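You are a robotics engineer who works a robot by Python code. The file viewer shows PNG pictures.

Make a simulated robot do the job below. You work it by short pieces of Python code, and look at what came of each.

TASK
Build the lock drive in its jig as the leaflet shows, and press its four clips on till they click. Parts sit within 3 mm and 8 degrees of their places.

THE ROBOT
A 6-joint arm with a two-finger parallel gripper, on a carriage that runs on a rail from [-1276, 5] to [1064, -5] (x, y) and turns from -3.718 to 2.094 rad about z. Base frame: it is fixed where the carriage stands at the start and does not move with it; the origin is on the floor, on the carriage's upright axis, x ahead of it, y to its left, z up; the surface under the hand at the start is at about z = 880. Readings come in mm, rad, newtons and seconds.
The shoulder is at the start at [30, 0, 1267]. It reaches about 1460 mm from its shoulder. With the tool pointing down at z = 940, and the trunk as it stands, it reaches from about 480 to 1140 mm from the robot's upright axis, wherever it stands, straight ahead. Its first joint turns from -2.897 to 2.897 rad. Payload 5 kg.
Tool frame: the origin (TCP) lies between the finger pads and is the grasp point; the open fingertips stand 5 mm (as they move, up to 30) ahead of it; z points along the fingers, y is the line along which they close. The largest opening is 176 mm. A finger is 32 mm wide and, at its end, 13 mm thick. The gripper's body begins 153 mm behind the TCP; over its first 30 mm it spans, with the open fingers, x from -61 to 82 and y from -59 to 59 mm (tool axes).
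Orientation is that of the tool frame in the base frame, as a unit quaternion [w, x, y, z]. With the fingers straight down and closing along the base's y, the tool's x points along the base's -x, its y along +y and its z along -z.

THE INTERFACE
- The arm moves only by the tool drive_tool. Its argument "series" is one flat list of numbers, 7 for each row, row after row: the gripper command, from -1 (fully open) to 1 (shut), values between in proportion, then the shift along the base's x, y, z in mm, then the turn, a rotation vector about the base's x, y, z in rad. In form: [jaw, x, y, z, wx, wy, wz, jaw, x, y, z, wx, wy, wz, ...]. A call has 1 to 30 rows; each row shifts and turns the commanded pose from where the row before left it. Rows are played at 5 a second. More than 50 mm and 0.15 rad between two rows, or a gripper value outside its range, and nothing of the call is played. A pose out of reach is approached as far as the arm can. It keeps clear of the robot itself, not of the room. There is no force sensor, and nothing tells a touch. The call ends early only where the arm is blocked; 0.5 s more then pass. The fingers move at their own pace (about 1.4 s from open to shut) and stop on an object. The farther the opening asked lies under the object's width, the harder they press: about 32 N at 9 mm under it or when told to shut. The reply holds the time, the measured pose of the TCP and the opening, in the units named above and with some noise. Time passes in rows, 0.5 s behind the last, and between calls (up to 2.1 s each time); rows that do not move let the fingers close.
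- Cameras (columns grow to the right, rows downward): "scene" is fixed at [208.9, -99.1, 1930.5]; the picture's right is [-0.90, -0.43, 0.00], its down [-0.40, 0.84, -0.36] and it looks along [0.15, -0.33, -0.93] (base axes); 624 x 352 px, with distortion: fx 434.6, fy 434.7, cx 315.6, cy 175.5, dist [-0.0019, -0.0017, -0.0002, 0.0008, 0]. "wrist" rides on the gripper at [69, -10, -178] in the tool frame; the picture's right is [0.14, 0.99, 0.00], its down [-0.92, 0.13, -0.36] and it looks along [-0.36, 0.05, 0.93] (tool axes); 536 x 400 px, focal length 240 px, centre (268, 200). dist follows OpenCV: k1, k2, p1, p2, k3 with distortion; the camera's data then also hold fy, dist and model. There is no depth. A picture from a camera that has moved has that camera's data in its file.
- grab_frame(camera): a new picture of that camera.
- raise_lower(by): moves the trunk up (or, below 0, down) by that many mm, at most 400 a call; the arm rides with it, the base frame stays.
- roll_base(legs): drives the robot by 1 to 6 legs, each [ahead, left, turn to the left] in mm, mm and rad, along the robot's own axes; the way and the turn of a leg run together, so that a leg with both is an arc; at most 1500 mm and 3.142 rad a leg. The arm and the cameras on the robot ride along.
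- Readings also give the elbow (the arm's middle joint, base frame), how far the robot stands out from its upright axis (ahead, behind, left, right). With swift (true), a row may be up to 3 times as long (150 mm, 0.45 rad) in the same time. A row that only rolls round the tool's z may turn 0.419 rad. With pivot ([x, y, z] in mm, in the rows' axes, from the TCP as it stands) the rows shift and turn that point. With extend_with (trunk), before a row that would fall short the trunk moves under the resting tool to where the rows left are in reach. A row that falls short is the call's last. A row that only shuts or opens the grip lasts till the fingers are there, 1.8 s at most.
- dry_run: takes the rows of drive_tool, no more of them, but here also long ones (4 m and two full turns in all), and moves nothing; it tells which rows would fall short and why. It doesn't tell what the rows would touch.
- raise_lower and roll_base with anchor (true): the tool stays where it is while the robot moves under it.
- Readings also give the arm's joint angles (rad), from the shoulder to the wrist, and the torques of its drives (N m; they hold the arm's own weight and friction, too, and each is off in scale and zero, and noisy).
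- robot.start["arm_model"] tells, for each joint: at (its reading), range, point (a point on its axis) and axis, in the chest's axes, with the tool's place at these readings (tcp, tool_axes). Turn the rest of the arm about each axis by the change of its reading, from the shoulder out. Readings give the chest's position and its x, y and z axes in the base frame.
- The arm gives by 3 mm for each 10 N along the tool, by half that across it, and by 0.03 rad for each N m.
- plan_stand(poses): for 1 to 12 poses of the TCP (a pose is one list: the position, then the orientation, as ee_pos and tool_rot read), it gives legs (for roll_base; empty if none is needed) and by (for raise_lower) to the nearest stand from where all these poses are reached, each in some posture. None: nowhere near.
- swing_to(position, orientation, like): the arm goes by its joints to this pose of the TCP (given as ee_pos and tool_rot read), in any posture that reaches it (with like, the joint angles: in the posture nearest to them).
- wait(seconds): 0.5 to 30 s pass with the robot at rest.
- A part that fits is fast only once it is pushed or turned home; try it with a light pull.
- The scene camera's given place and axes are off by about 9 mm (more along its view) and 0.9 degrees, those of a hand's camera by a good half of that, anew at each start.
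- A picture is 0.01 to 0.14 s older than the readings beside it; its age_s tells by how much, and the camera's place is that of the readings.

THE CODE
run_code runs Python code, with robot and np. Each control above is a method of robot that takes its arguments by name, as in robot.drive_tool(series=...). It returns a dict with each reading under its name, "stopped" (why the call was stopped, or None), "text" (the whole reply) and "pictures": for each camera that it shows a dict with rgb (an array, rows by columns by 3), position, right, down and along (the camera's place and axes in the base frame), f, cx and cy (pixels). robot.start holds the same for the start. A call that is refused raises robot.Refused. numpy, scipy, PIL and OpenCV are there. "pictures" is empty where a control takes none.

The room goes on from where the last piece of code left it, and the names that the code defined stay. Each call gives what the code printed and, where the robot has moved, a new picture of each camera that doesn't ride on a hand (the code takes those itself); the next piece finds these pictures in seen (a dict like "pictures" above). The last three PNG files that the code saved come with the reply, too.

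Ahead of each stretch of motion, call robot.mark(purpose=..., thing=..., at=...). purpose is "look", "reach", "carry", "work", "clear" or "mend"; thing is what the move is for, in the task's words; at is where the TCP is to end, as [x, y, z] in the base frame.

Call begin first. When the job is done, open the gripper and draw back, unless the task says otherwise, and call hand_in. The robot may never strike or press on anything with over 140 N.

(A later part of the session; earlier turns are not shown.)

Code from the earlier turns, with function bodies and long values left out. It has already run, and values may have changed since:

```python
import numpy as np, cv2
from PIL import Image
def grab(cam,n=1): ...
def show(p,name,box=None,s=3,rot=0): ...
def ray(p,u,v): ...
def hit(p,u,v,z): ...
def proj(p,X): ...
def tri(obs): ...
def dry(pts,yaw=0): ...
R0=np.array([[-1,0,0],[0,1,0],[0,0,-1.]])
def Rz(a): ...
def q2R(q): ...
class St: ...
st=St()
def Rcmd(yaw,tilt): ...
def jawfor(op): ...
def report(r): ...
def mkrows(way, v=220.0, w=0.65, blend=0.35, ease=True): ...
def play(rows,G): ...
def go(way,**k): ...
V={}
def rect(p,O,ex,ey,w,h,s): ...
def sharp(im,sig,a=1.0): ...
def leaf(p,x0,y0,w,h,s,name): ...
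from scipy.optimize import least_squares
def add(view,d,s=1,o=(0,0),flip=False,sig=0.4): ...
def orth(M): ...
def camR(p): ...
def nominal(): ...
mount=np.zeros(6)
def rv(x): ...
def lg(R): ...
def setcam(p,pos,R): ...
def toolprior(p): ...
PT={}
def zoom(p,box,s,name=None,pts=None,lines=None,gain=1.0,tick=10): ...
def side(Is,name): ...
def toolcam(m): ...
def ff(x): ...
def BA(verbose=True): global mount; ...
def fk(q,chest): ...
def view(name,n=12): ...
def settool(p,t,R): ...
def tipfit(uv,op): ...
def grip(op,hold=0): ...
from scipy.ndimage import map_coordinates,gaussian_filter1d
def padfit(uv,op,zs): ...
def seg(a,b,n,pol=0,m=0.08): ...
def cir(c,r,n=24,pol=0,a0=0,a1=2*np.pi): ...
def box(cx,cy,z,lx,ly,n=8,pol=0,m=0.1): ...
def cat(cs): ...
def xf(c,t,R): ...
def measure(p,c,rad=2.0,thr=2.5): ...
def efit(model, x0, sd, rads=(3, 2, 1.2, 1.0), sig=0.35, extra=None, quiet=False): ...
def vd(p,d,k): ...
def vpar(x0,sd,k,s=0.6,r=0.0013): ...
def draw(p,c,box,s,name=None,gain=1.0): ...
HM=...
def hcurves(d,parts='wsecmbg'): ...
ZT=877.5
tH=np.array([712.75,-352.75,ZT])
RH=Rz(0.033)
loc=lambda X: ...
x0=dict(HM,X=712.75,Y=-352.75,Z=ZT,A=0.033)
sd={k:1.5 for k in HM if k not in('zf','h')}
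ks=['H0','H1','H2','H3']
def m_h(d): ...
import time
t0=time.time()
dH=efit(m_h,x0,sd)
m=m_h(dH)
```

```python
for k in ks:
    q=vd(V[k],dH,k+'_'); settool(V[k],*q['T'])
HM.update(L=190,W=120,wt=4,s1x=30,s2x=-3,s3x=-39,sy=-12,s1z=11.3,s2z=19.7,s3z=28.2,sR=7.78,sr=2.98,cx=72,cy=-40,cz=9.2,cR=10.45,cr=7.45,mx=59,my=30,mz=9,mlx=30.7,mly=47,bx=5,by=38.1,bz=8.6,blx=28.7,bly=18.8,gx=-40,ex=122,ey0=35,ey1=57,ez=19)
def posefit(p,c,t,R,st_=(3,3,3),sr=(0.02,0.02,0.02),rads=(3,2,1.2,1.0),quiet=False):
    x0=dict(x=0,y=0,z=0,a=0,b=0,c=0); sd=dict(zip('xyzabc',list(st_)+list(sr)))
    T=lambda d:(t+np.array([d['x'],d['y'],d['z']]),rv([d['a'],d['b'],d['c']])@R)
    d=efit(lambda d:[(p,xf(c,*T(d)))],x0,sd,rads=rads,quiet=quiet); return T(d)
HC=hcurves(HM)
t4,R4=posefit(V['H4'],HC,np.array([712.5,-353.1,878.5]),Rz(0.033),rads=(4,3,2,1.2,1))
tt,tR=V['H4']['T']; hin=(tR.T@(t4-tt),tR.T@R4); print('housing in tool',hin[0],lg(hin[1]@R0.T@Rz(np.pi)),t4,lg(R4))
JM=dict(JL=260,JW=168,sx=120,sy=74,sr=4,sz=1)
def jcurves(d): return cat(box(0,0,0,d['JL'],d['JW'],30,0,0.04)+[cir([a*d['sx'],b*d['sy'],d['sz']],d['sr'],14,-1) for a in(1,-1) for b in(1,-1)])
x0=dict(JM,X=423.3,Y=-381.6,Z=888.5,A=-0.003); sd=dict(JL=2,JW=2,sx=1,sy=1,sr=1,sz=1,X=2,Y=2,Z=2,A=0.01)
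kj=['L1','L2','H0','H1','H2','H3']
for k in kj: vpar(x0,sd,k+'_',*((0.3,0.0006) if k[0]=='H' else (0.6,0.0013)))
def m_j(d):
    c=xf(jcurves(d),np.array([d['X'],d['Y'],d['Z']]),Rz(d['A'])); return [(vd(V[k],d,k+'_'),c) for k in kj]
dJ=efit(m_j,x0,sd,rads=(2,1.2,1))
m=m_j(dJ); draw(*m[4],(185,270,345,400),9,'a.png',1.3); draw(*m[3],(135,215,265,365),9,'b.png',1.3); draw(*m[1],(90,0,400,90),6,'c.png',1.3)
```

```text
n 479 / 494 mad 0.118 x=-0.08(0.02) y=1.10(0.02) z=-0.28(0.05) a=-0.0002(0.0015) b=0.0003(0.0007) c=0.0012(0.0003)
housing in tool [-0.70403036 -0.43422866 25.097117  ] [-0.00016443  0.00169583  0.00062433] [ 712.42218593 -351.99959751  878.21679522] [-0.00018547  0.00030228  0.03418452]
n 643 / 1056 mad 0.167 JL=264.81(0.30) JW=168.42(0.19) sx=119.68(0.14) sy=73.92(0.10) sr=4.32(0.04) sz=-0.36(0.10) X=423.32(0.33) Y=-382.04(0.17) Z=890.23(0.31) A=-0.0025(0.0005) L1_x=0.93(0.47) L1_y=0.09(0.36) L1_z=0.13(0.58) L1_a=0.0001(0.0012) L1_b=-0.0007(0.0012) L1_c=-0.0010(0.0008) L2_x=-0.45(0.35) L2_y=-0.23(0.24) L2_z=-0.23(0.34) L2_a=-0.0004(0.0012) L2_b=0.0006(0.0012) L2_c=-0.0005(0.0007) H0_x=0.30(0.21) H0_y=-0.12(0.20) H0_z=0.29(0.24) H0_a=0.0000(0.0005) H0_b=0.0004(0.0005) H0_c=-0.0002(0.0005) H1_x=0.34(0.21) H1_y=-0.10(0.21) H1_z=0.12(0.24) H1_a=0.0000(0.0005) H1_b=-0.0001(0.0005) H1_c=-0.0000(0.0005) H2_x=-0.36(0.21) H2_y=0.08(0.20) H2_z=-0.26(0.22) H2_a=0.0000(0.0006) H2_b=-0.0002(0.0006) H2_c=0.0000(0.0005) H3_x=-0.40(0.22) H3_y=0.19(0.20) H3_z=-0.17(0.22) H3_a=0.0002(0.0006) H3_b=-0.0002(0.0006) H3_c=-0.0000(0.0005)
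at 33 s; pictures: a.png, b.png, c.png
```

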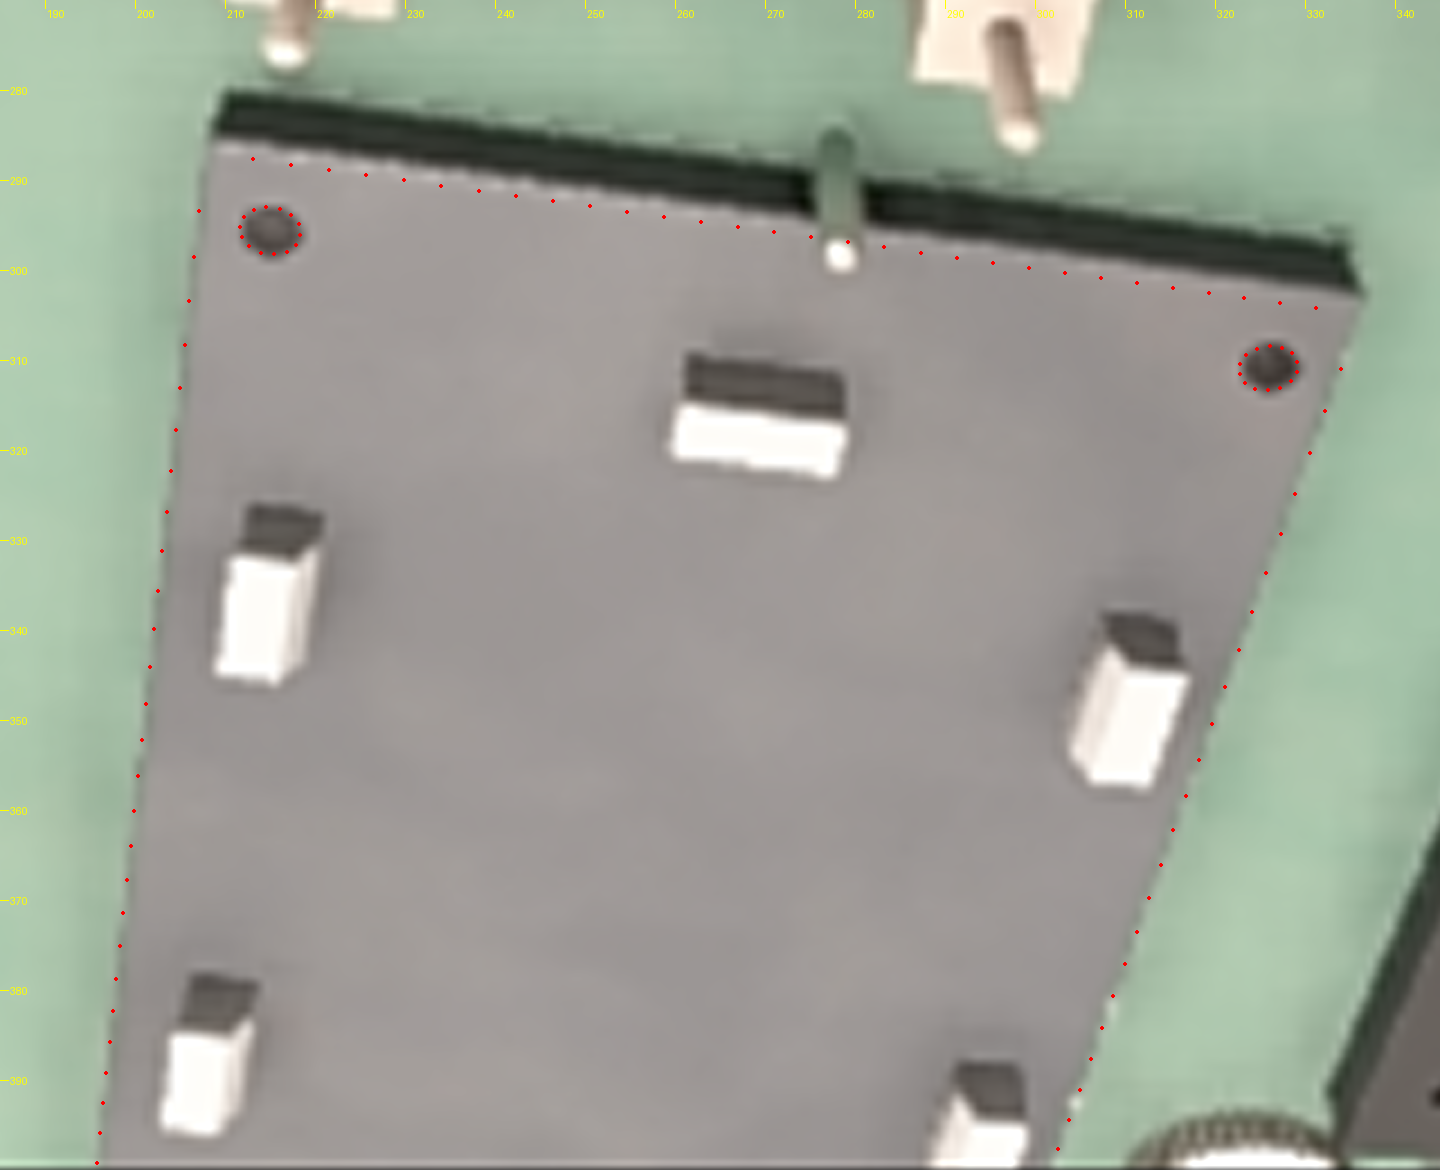

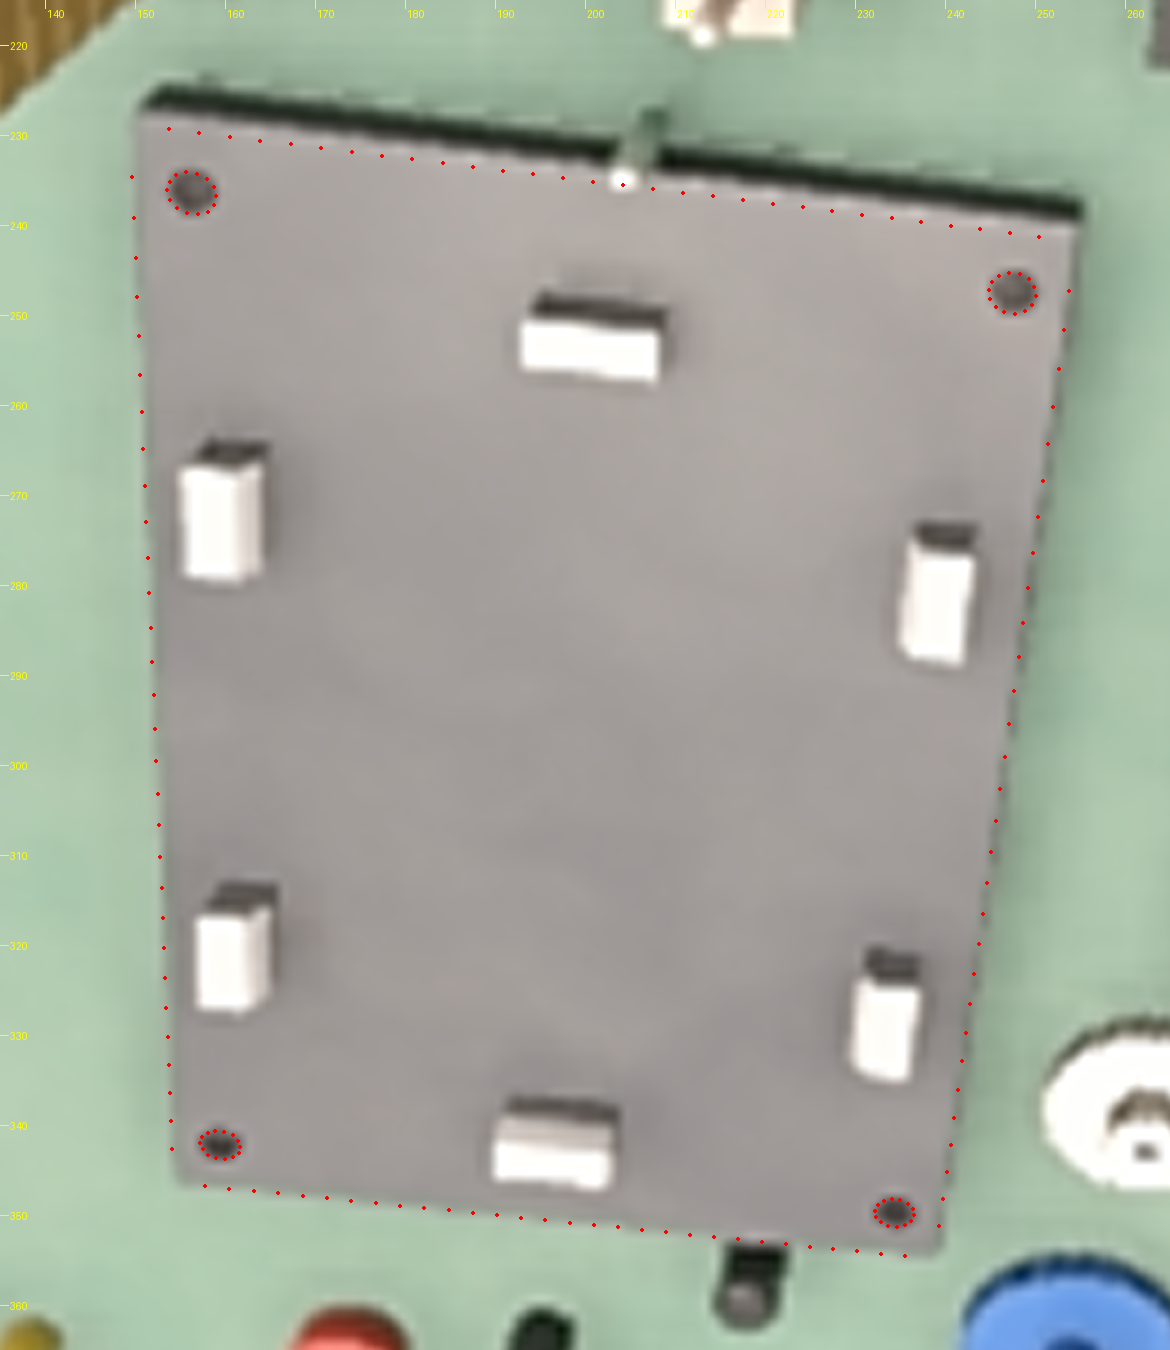

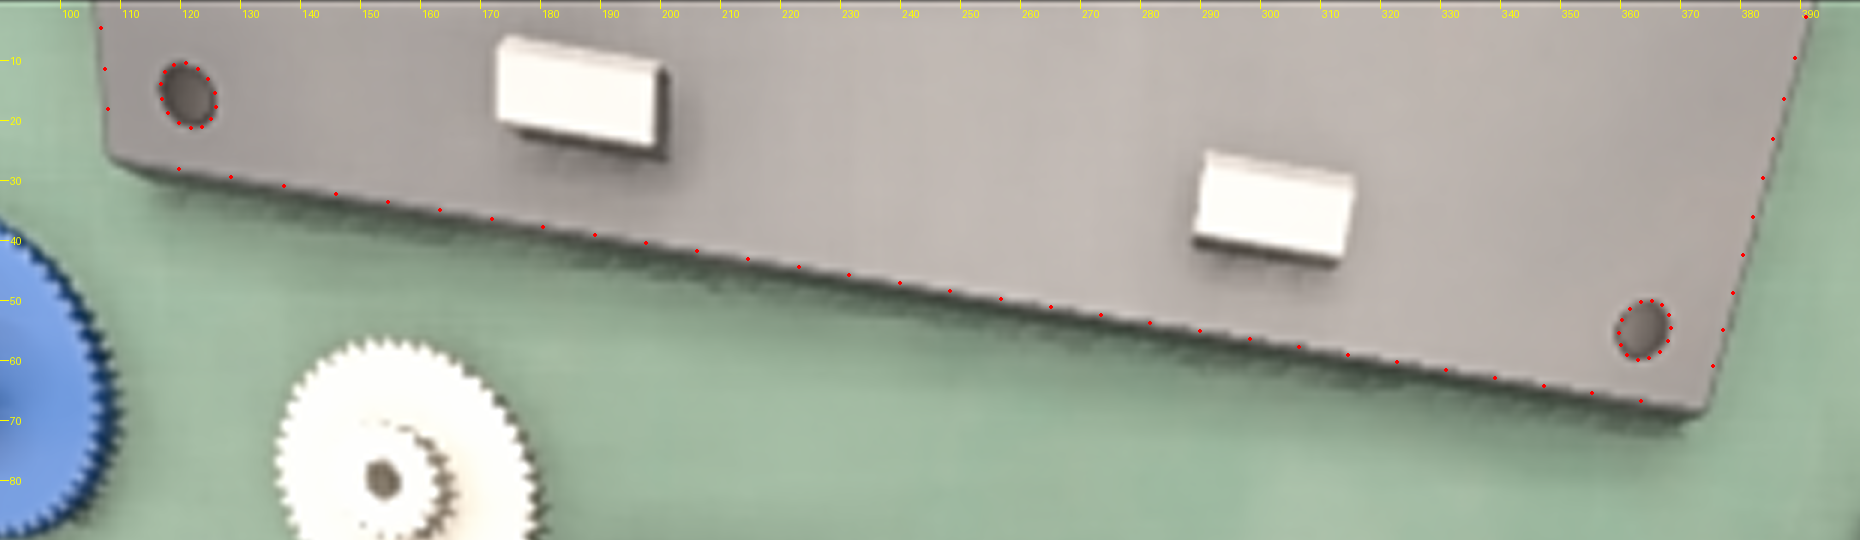

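```python
def jcurves(d): return cat(box(0,0,0,d['JL'],d['JW'],30,0,0.04)+[cir([a*d['sx'],b*d['sy'],d['sz']],d['sr'],14,-1) for a in(1,-1) for b in(1,-1)])
x0.update(JL=268,JW=168.4,Z=890,Y=-382,sz=0,th=12,bh=12,bo=106,bl=24,bx=55,byo=71); sd.update(th=2,bh=2,bo=2,bl=2,bx=2,byo=2)
def m_j(d):
    T=np.array([d['X'],d['Y'],d['Z']]),Rz(d['A']); c=xf(jcurves(d),*T)
    e=[seg([d['JL']/2,-80,-d['th']],[d['JL']/2,80,-d['th']],30,-1)]
    e=xf(cat(e),*T); out=[]
    for k in kj:
        q=vd(V[k],d,k+'_'); out.append((q,c))
        if k[0]=='H': out.append((q,e))
    return out
dJ=efit(m_j,x0,sd,rads=(1.5,1.2,1))
tJ=np.array([dJ['X'],dJ['Y'],dJ['Z']]);RJ=Rz(dJ['A']); m=m_j(dJ)
q=vd(V['H2'],dJ,'H2_'); L=lambda X:(RJ.T@(X-tJ)).round(1)
for n,(X,Y) in dict(xb1=(685,354),xb2=(845,372),yb1=(247,504),yb1i=(323,513),yb2i=(1102,611),yb2=(1175,619),yb3=(191,973),yb3i=(258,982),yb4i=(955,1062),yb4=(1021,1067)).items(): print(n,L(hit(q,185+X/9,270+Y/9,tJ[2])))
q=vd(V['H1'],dJ,'H1_')
for n,(X,Y) in dict(xb1=(538,292),xb2=(667,308),xmi=(511,1096),xmi2=(619,1106)).items(): print(n,L(hit(q,135+X/9,215+Y/9,tJ[2])))
print(tri([(vd(V['H2'],dJ,'H2_'),185+1186/9,270+673/9),(vd(V['L2'],dJ,'L2_'),90+1342/6,258/6)]))
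draw(*m[6],(185,270,345,400),9,'a.png',1.3)
```

```text
n 766 / 1176 mad 0.145 JL=268.92(0.29) JW=168.91(0.20) sx=119.77(0.14) sy=74.03(0.10) sr=4.34(0.04) sz=0.82(0.09) X=423.58(0.33) Y=-381.99(0.17) Z=889.17(0.31) A=-0.0020(0.0005) L1_x=0.99(0.47) L1_y=-0.27(0.36) L1_z=0.18(0.57) L1_a=-0.0000(0.0012) L1_b=-0.0006(0.0012) L1_c=-0.0015(0.0008) L2_x=0.41(0.35) L2_y=-0.91(0.24) L2_z=1.14(0.33) L2_a=0.0004(0.0012) L2_b=-0.0000(0.0012) L2_c=-0.0009(0.0007) H0_x=0.14(0.20) H0_y=-0.11(0.20) H0_z=0.30(0.24) H0_a=0.0000(0.0005) H0_b=0.0004(0.0005) H0_c=-0.0000(0.0005) H1_x=0.09(0.20) H1_y=-0.10(0.21) H1_z=0.13(0.24) H1_a=0.0000(0.0005) H1_b=-0.0001(0.0005) H1_c=0.0002(0.0005) H2_x=-0.31(0.21) H2_y=0.19(0.20) H2_z=-0.35(0.23) H2_a=-0.0000(0.0006) H2_b=-0.0004(0.0006) H2_c=-0.0003(0.0005) H3_x=-0.27(0.22) H3_y=0.31(0.20) H3_z=-0.39(0.22) H3_a=0.0002(0.0005) H3_b=-0.0004(0.0006) H3_c=-0.0001(0.0005) th=10.42(0.10) bh=12.00(2.00) bo=106.00(2.00) bl=24.00(2.00) bx=55.00(2.00) byo=71.00(2.00)
xb1 [106.6  11.5   0. ]
xb2 [107.2 -12.5   0. ]
yb1 [65.5 72.5  0. ]
yb1i [65.6 60.9  0. ]
yb2i [ 66.1 -61.4   0. ]
yb2 [ 66.4 -73.1   0. ]
yb3 [-44.1  72.1   0. ]
yb3i [-44.5  60.6   0. ]
yb4i [-44.4 -61.4   0. ]
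yb4 [-43.8 -73.    0. ]
xb1 [106.8  11.9   0. ]
xb2 [106.7 -11.7   0. ]
xmi [-97.2  11.5   0. ]
xmi2 [-96.9 -11.8   0. ]
(array([ 490.65089912, -455.04058891,  898.86713844]), [array([ 0.1, -0. ]), array([-0.1, -0.2])])
at 33 s; pictures: a.png
```

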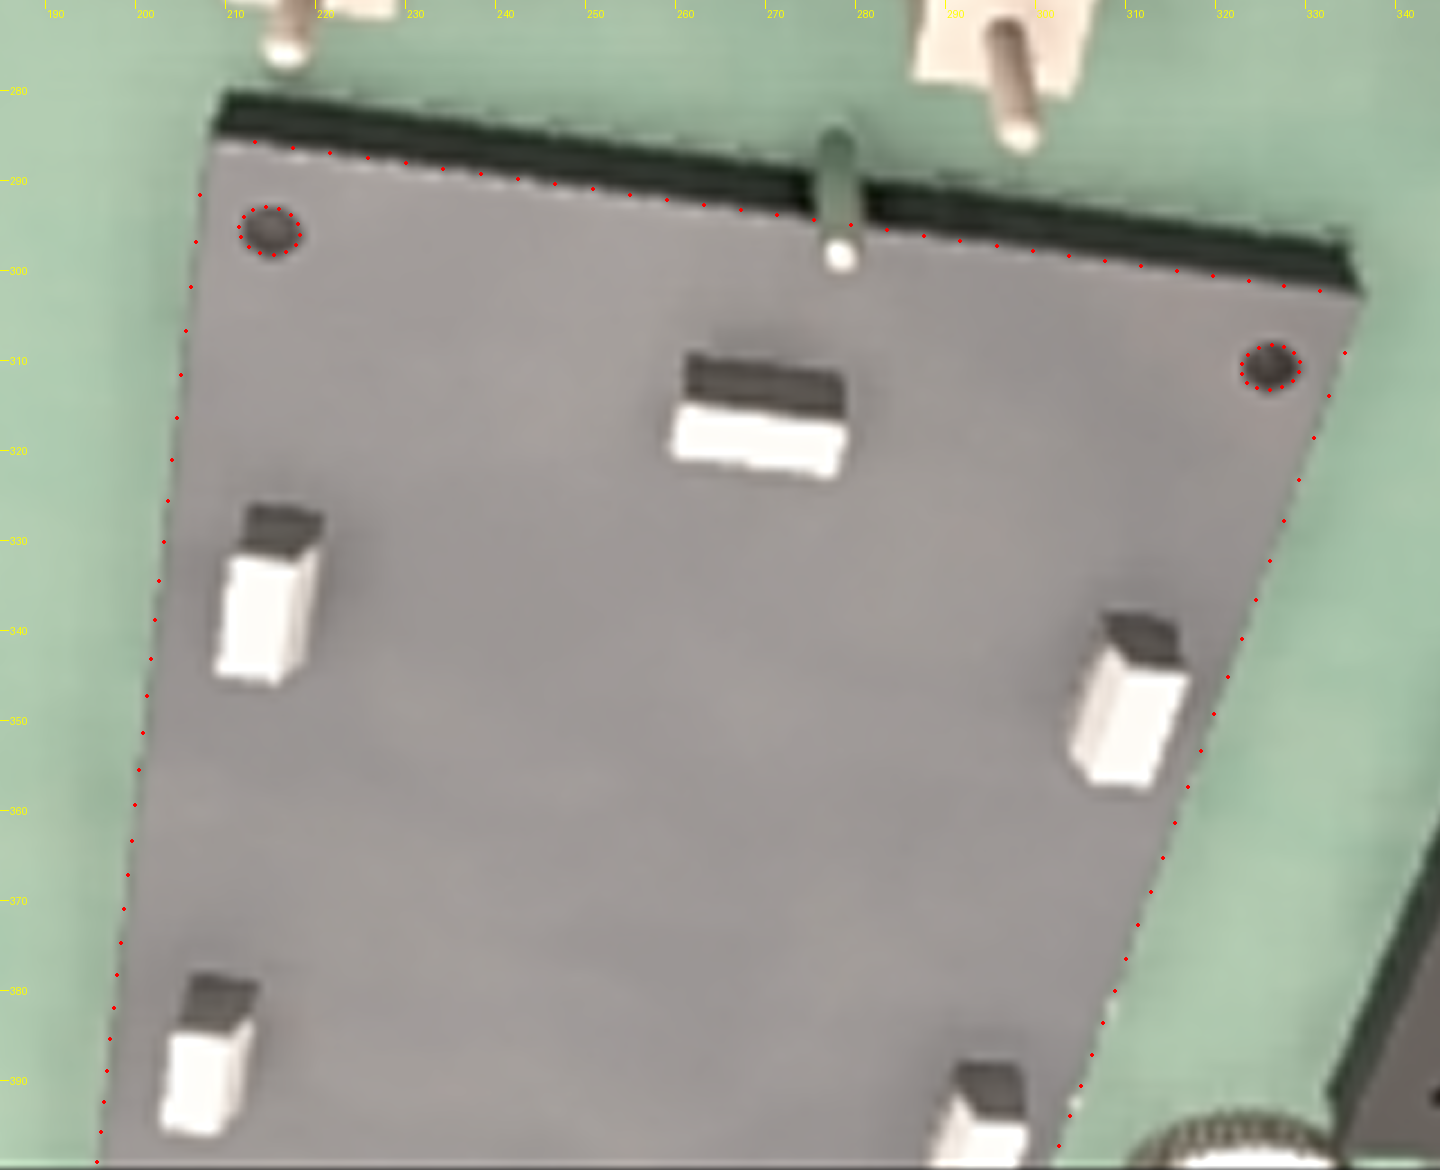

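```python
def mkrows(way,v=220.,w=0.65,blend=0.35):
    P=[np.r_[st.p,st.yaw,st.tilt,st.jaw]]; vs=[]
    for q in way:
        o=q[3] if len(q)>3 else {}
        P.append(np.r_[q[0],P[-1][3] if q[1] is None else q[1],o.get('tilt',P[-1][4:7]),P[-1][7] if q[2] is None else jawfor(q[2])]); vs.append(o.get('v',v))
    P=np.array(P); D=np.diff(P,axis=0)
    T=np.maximum(np.linalg.norm(D[:,:3],axis=1)/np.array(vs),np.linalg.norm(D[:,3:7],axis=1)/w); T=np.maximum(T,1e-3)
    t=np.r_[0,np.cumsum(T)]; dt=0.01
    k=max(1,int(blend/dt)); tt=np.arange(-k*dt,t[-1]+(k+1)*dt,dt)
    F=np.stack([np.interp(tt,t,P[:,i]) for i in range(7)]+[tt],1)
    F=np.stack([np.convolve(F[:,i],np.ones(k)/k,'valid') for i in range(8)],1)
    n=max(1,int(np.ceil((len(F)-1)*dt/0.2-0.05)))
    s=np.linspace(0,len(F)-1,n+1); G=np.stack([np.interp(s,np.arange(len(F)),F[:,i]) for i in range(8)],1)
    G[:,7]=P[np.clip(np.searchsorted(t,G[:,7]-0.1),1,len(P)-1),7]; G[0]=P[0]; G[-1]=P[-1]
    rows=[]
    for a,b in zip(G[:-1],G[1:]):
        dr=lg(Rcmd(b[3],b[4:7])@Rcmd(a[3],a[4:7]).T)
        rows.append([float(np.clip(b[7],-1,1)),*(b[:3]-a[:3]),*dr])
    return rows,G
robot.mark(purpose='carry',thing='housing',at=[424,-382,913.5])
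r=go([(st.p+[0,0,12],None,None,dict(v=60)),((700,-356,952),-np.pi+0.01,None)],v=150)
b0=np.array(r['chest position']); h0=r['robot x, y, heading']
r=robot.roll_base(legs=[[-152,0.6,0]]); st.p+=np.array(r['chest position'])-b0; report(r); print(h0,r['robot x, y, heading'],r['chest position'],r['chest axes'])
r=go([((445,-378,948),-np.pi-0.003,None),((423.5,-382,932),None,None)],v=150)
p=view('J0',12); zoom(p,(60,0,476,400),4,'a.png',tick=20)
```

```text
t 34.4 pos [700.1, -356.3, 952.1] err [ 0.1 -0.3  0.1] rot err [ 0.004 -0.004  0.002] open 120.0 stopped None
t 36.0 pos [550.4, -354.7, 953.3] err [-0.9  1.   1.9] rot err [ 0.002 -0.004  0.002] open 120.0 stopped None
[1007.4, -4.4, -0.002] [859.5, -2.1, -0.001] [858.6, -4.6, 1265.9] [[1.0, 0.0007, 0.0], [-0.0007, 1.0, 0.0], [0.0, 0.0, 1.0]]
t 37.8 pos [421.2, -382.2, 933.6] err [-2.3 -0.2  1.6] rot err [ 0.002 -0.002  0.009] open 120.0 stopped None
J0 mean err [-2.1  0.5  2.2] [ 0.0026 -0.0012  0.0083] torq [1.72, -84.71, 1.46, -11.34, 1.2, 0.29, 0.7]
at 38 s; pictures: scene, a.png
```

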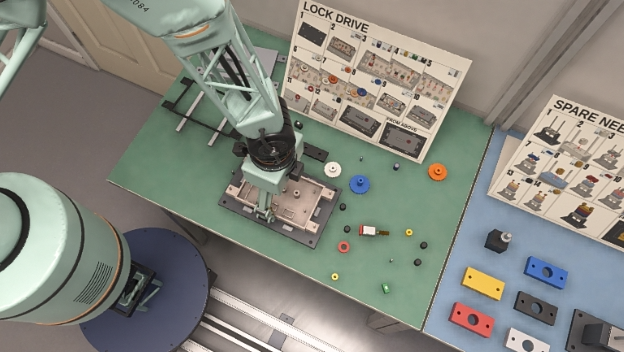

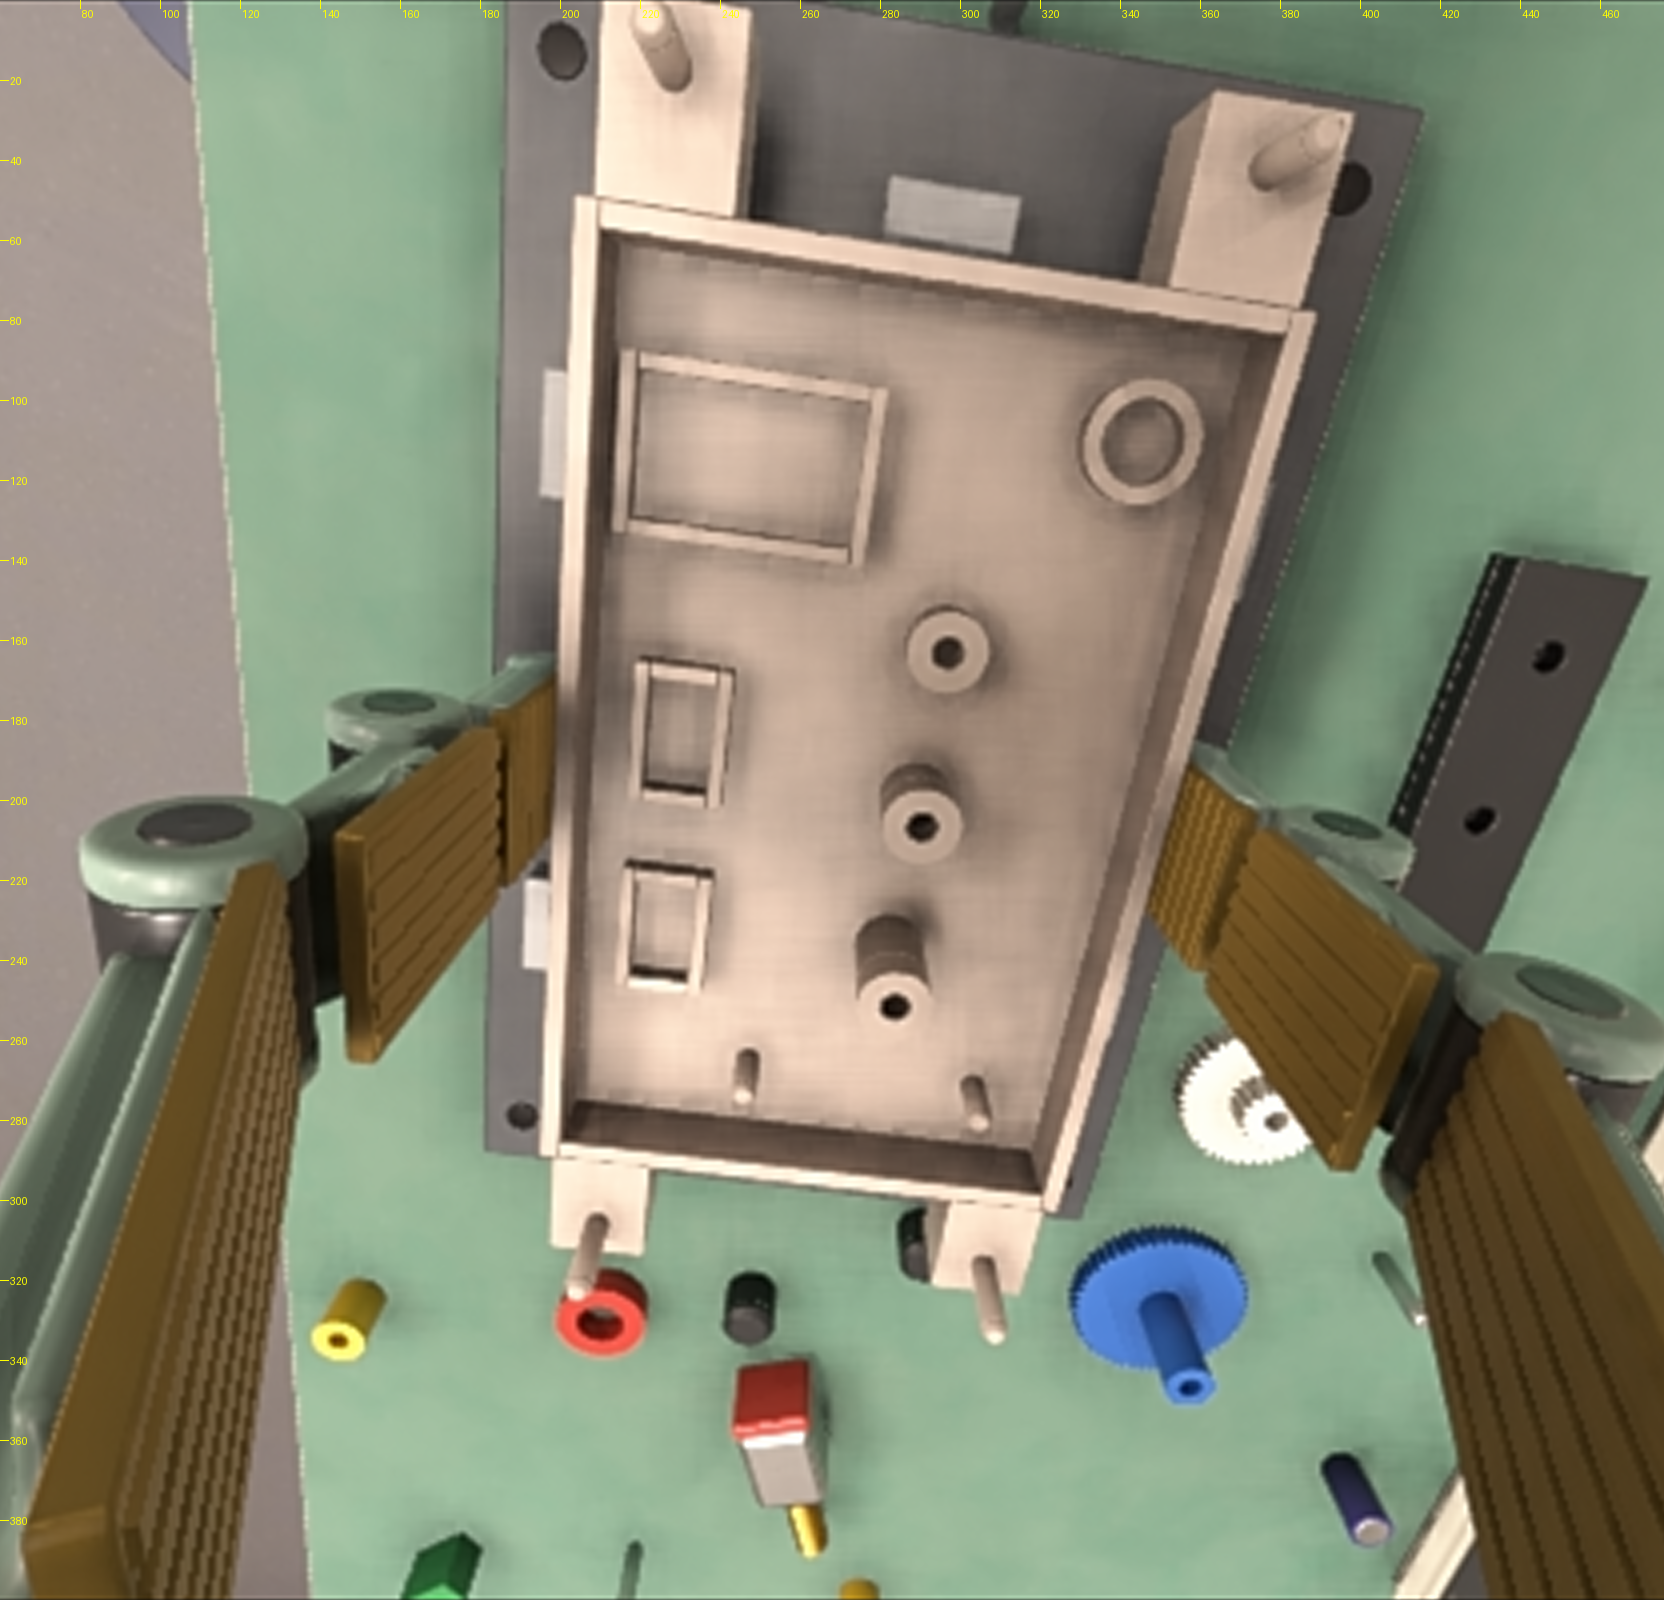

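```python
JM.update(JL=268.6,JW=168.7,sx=119.8,sy=74,sr=4.34,sz=0.8); JC=jcurves(JM)
def polymask(p,polys):
    m=np.zeros((400,536),np.uint8)
    for P in polys: cv2.fillPoly(m,[np.round(np.array(P)).astype(np.int32)],1)
    p['mask']=m>0
def camfit(p,c,s=1.0,r=0.002,rads=(3,2,1.2,1.0),quiet=False):
    x0={};sd={};vpar(x0,sd,'',s,r)
    d=efit(lambda d:[(vd(p,d,''),c)],x0,sd,rads=rads,quiet=quiet); settool(p,*vd(p,d,'')['T'])
p=V['J0']; p.pop('mask',None)
tt,tR=p['T']; th,Rh=posefit(p,HC,tt+tR@hin[0],tR@hin[1]); hin=(tR.T@(th-tt),tR.T@Rh); print(hin[0])
polymask(p,[[(208,0),(250,0),(250,50),(345,65),(362,20),(400,26),(390,80),(325,305),(310,340),(195,325),(194,288),(203,48)],[(130,170),(200,160),(200,215),(150,270)],[(355,182),(420,205),(420,290),(343,230)]])
camfit(p,xf(JC,tJ,RJ))
tt,tR=p['T']; th,Rh=tt+tR@hin[0],tR@hin[1]; print('housing-jig',th-tJ,lg(Rh@RJ.T),'tool',tt,tt-st.p)
draw(p,xf(JC,tJ,RJ),(160,0,440,320),5,'a.png',1.3)
```

```text
n 478 / 494 mad 0.127 x=-0.02(0.02) y=-0.04(0.02) z=-0.06(0.05) a=0.0002(0.0016) b=0.0002(0.0007) c=-0.0001(0.0003)
[-0.72176265 -0.39320337 25.15674545]
n 96 / 176 mad 0.188 x=0.22(0.11) y=-0.77(0.14) z=-1.34(0.11) a=-0.0005(0.0015) b=-0.0011(0.0012) c=-0.0000(0.0005)
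housing-jig [-2.58888894  0.13986499 18.55038521] [ 0.00214825 -0.0037378   0.00659647] tool [ 421.65983804 -382.28766709  932.87509044] [-1.84016196 -0.28766709  0.87509044]
at 38 s; pictures: a.png
```

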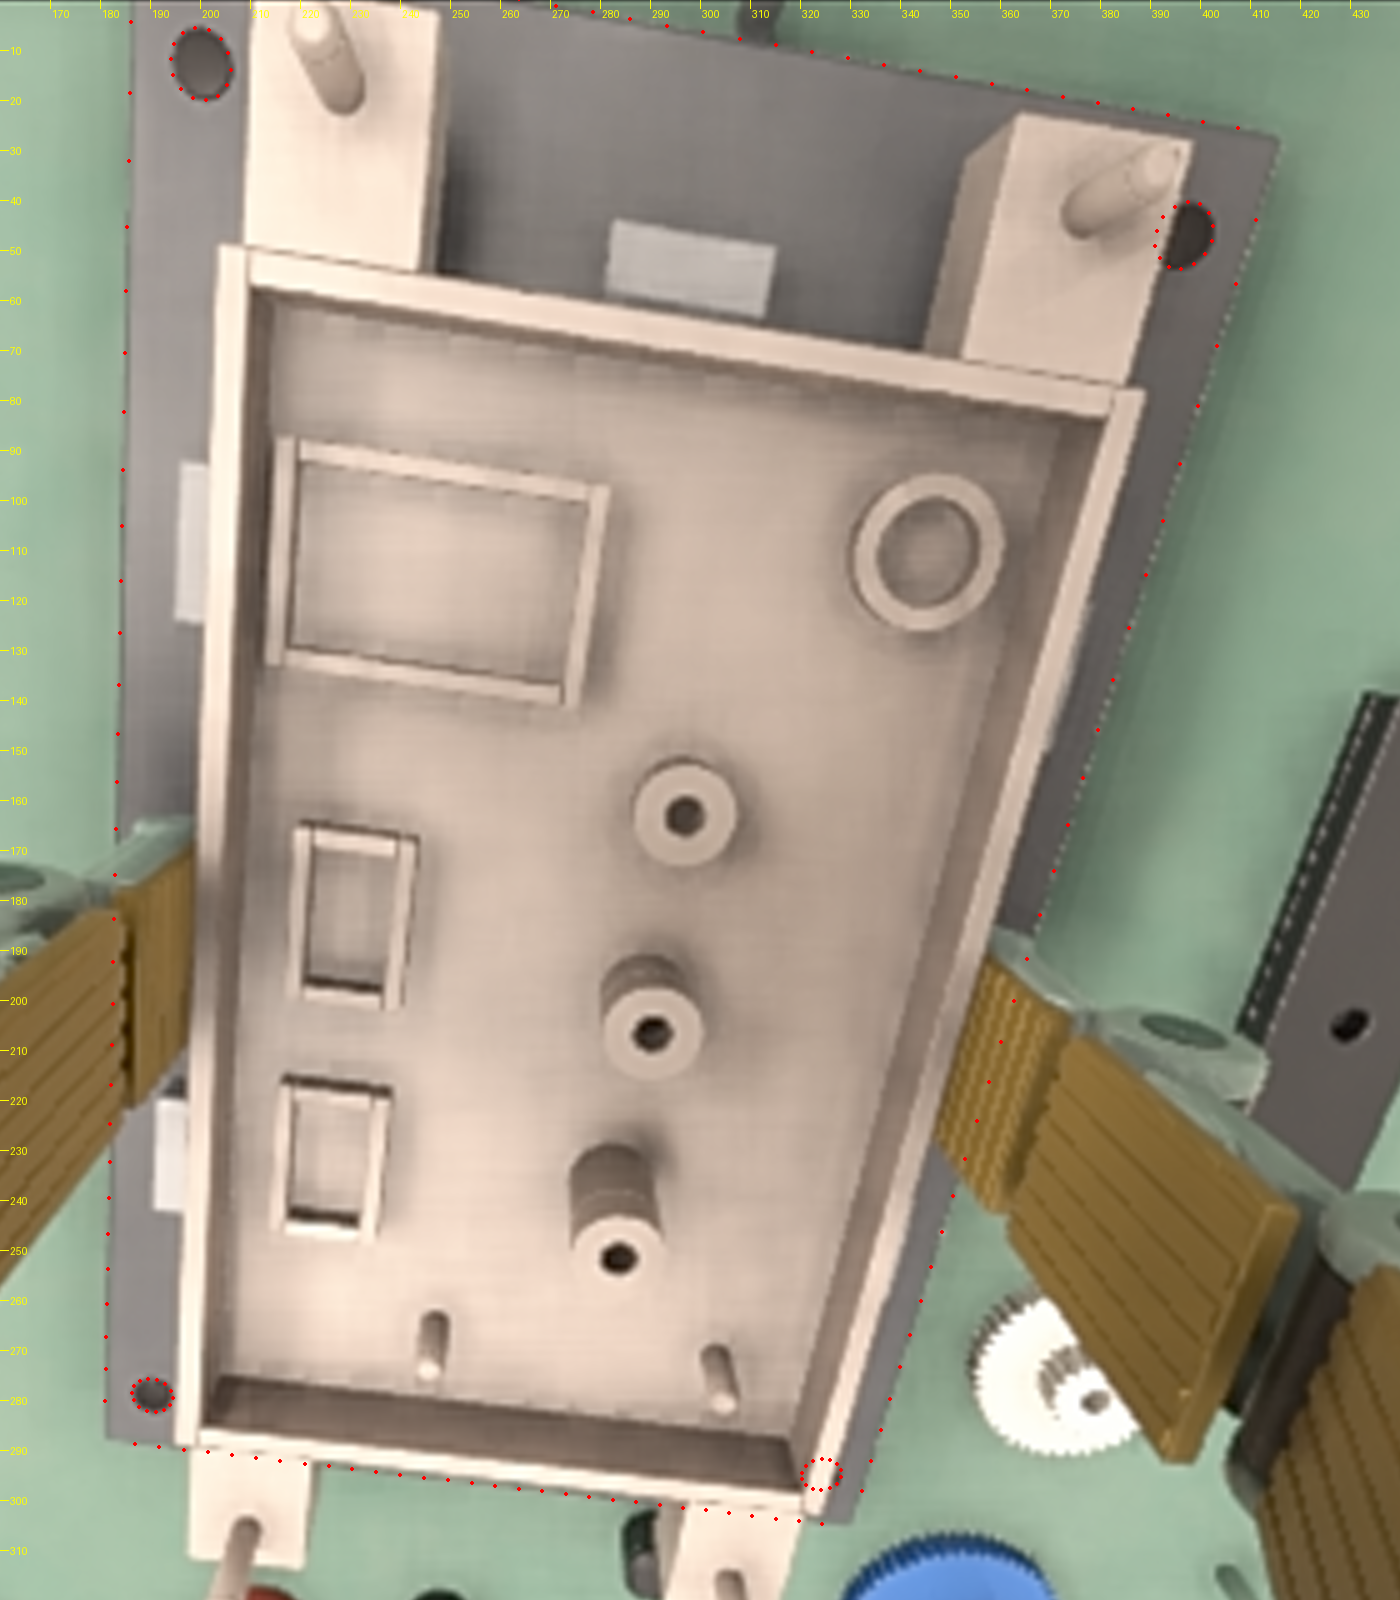

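```python
a=st.p+[2.5,-0.1,-6]
r=go([(a,st.yaw-0.0066,None),(a+[0,0,-13.2],None,None)],v=30)
p=view('J1',12); p['mask']=None; p.pop('mask')
tt,tR=p['T']; th,Rh=posefit(p,HC,tt+tR@hin[0],tR@hin[1]); hin=(tR.T@(th-tt),tR.T@Rh); print(hin[0])
p['mask']=V['J0']['mask']; camfit(p,xf(JC,tJ,RJ))
tt,tR=p['T']; th,Rh=tt+tR@hin[0],tR@hin[1]; print('housing-jig',th-tJ,lg(Rh@RJ.T),'tool',tt,tt-st.p)
draw(p,xf(JC,tJ,RJ),(160,0,440,320),5,'a.png',1.3)
```

```text
t 39.9 pos [423.2, -382.1, 916.0] err [-2.8  0.   3.2] rot err [0.     0.006  0.0076] open 120.0 stopped None
J1 mean err [-2.3  0.8  3.1] [0.0004 0.0057 0.0082] torq [-0.5, -79.35, 0.54, -6.63, 0.41, 0.41, 1.27]
n 477 / 494 mad 0.122 x=0.01(0.02) y=-0.01(0.02) z=0.04(0.05) a=-0.0005(0.0016) b=-0.0033(0.0007) c=0.0000(0.0003)
[-0.71011813 -0.3872368  25.12047516]
n 113 / 176 mad 0.218 x=1.06(0.08) y=-0.94(0.09) z=-0.69(0.08) a=-0.0006(0.0012) b=-0.0024(0.0009) c=-0.0019(0.0004)
housing-jig [0.3782388  0.09356357 0.94799238] [-0.00064348 -0.00142083 -0.00202344] tool [ 424.75177409 -382.27749345  915.23331223] [-1.24822591 -0.17749345  2.43331223]
at 40 s; pictures: scene, a.png
```

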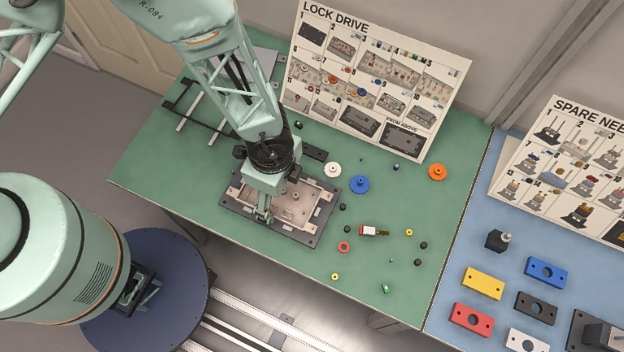

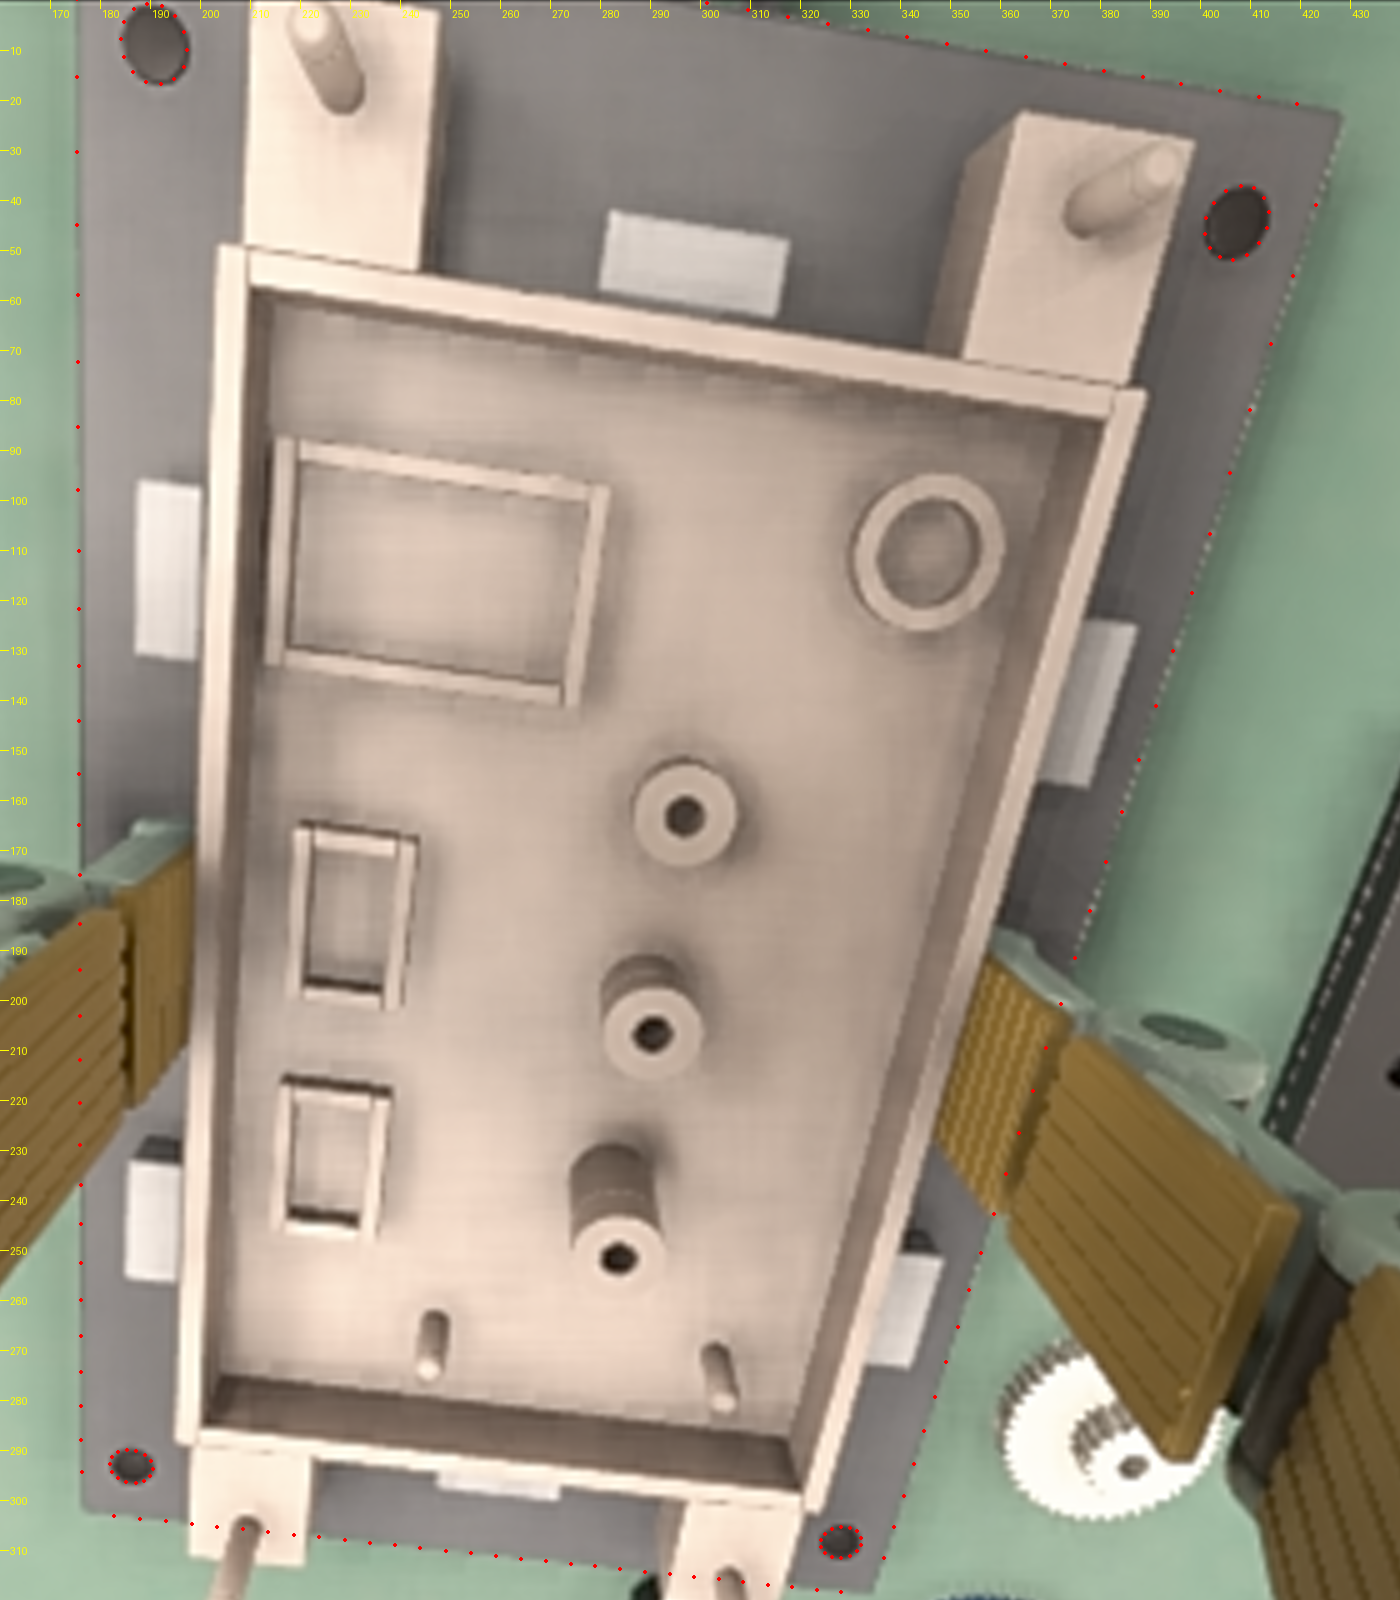

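```python
for k in kj: settool(V[k],*vd(V[k],dJ,k+'_')['T'])
def zat(p,X,r,s,gain=1.3,**k):
    u,v=proj(p,X); return zoom(p,(u-r,v-r,u-r+2*r,v-r+2*r),s,gain=gain,**k)
def grid(rows,name):
    W=max(sum(I.width for I in r) for r in rows);H=sum(max(I.height for I in r) for r in rows);O=Image.new('RGB',(W,H));y=0
    for r in rows:
        x=0
        for I in r: O.paste(I,(x,y));x+=I.width
        y+=max(I.height for I in r)
    O.save(name)
d=np.array([0,0,-10])
grid([[zat(V[k],PT['cap']+d,20,12) for k in('L1','L2','J0')],[zat(V[k],PT['pinA']+d,20,12) for k in('L1','L2','J0')],[zat(V[k],PT['blk']+d,20,12) for k in('L1','L2','H2')]],'a.png')
grid([[zat(V['J0'],[190,-395,890],34,10),zat(V['J1'],[190,-395,890],34,10),zat(V['S'],[190,-395,890],22,14)],[zat(V['J0'],PT['y2']+d,22,14),zat(V['J0'],PT['ring'],22,14),zat(V['J0'],[233,-380,885],22,14)]],'b.png')
```

```text
at 40 s; pictures: a.png, b.png
```

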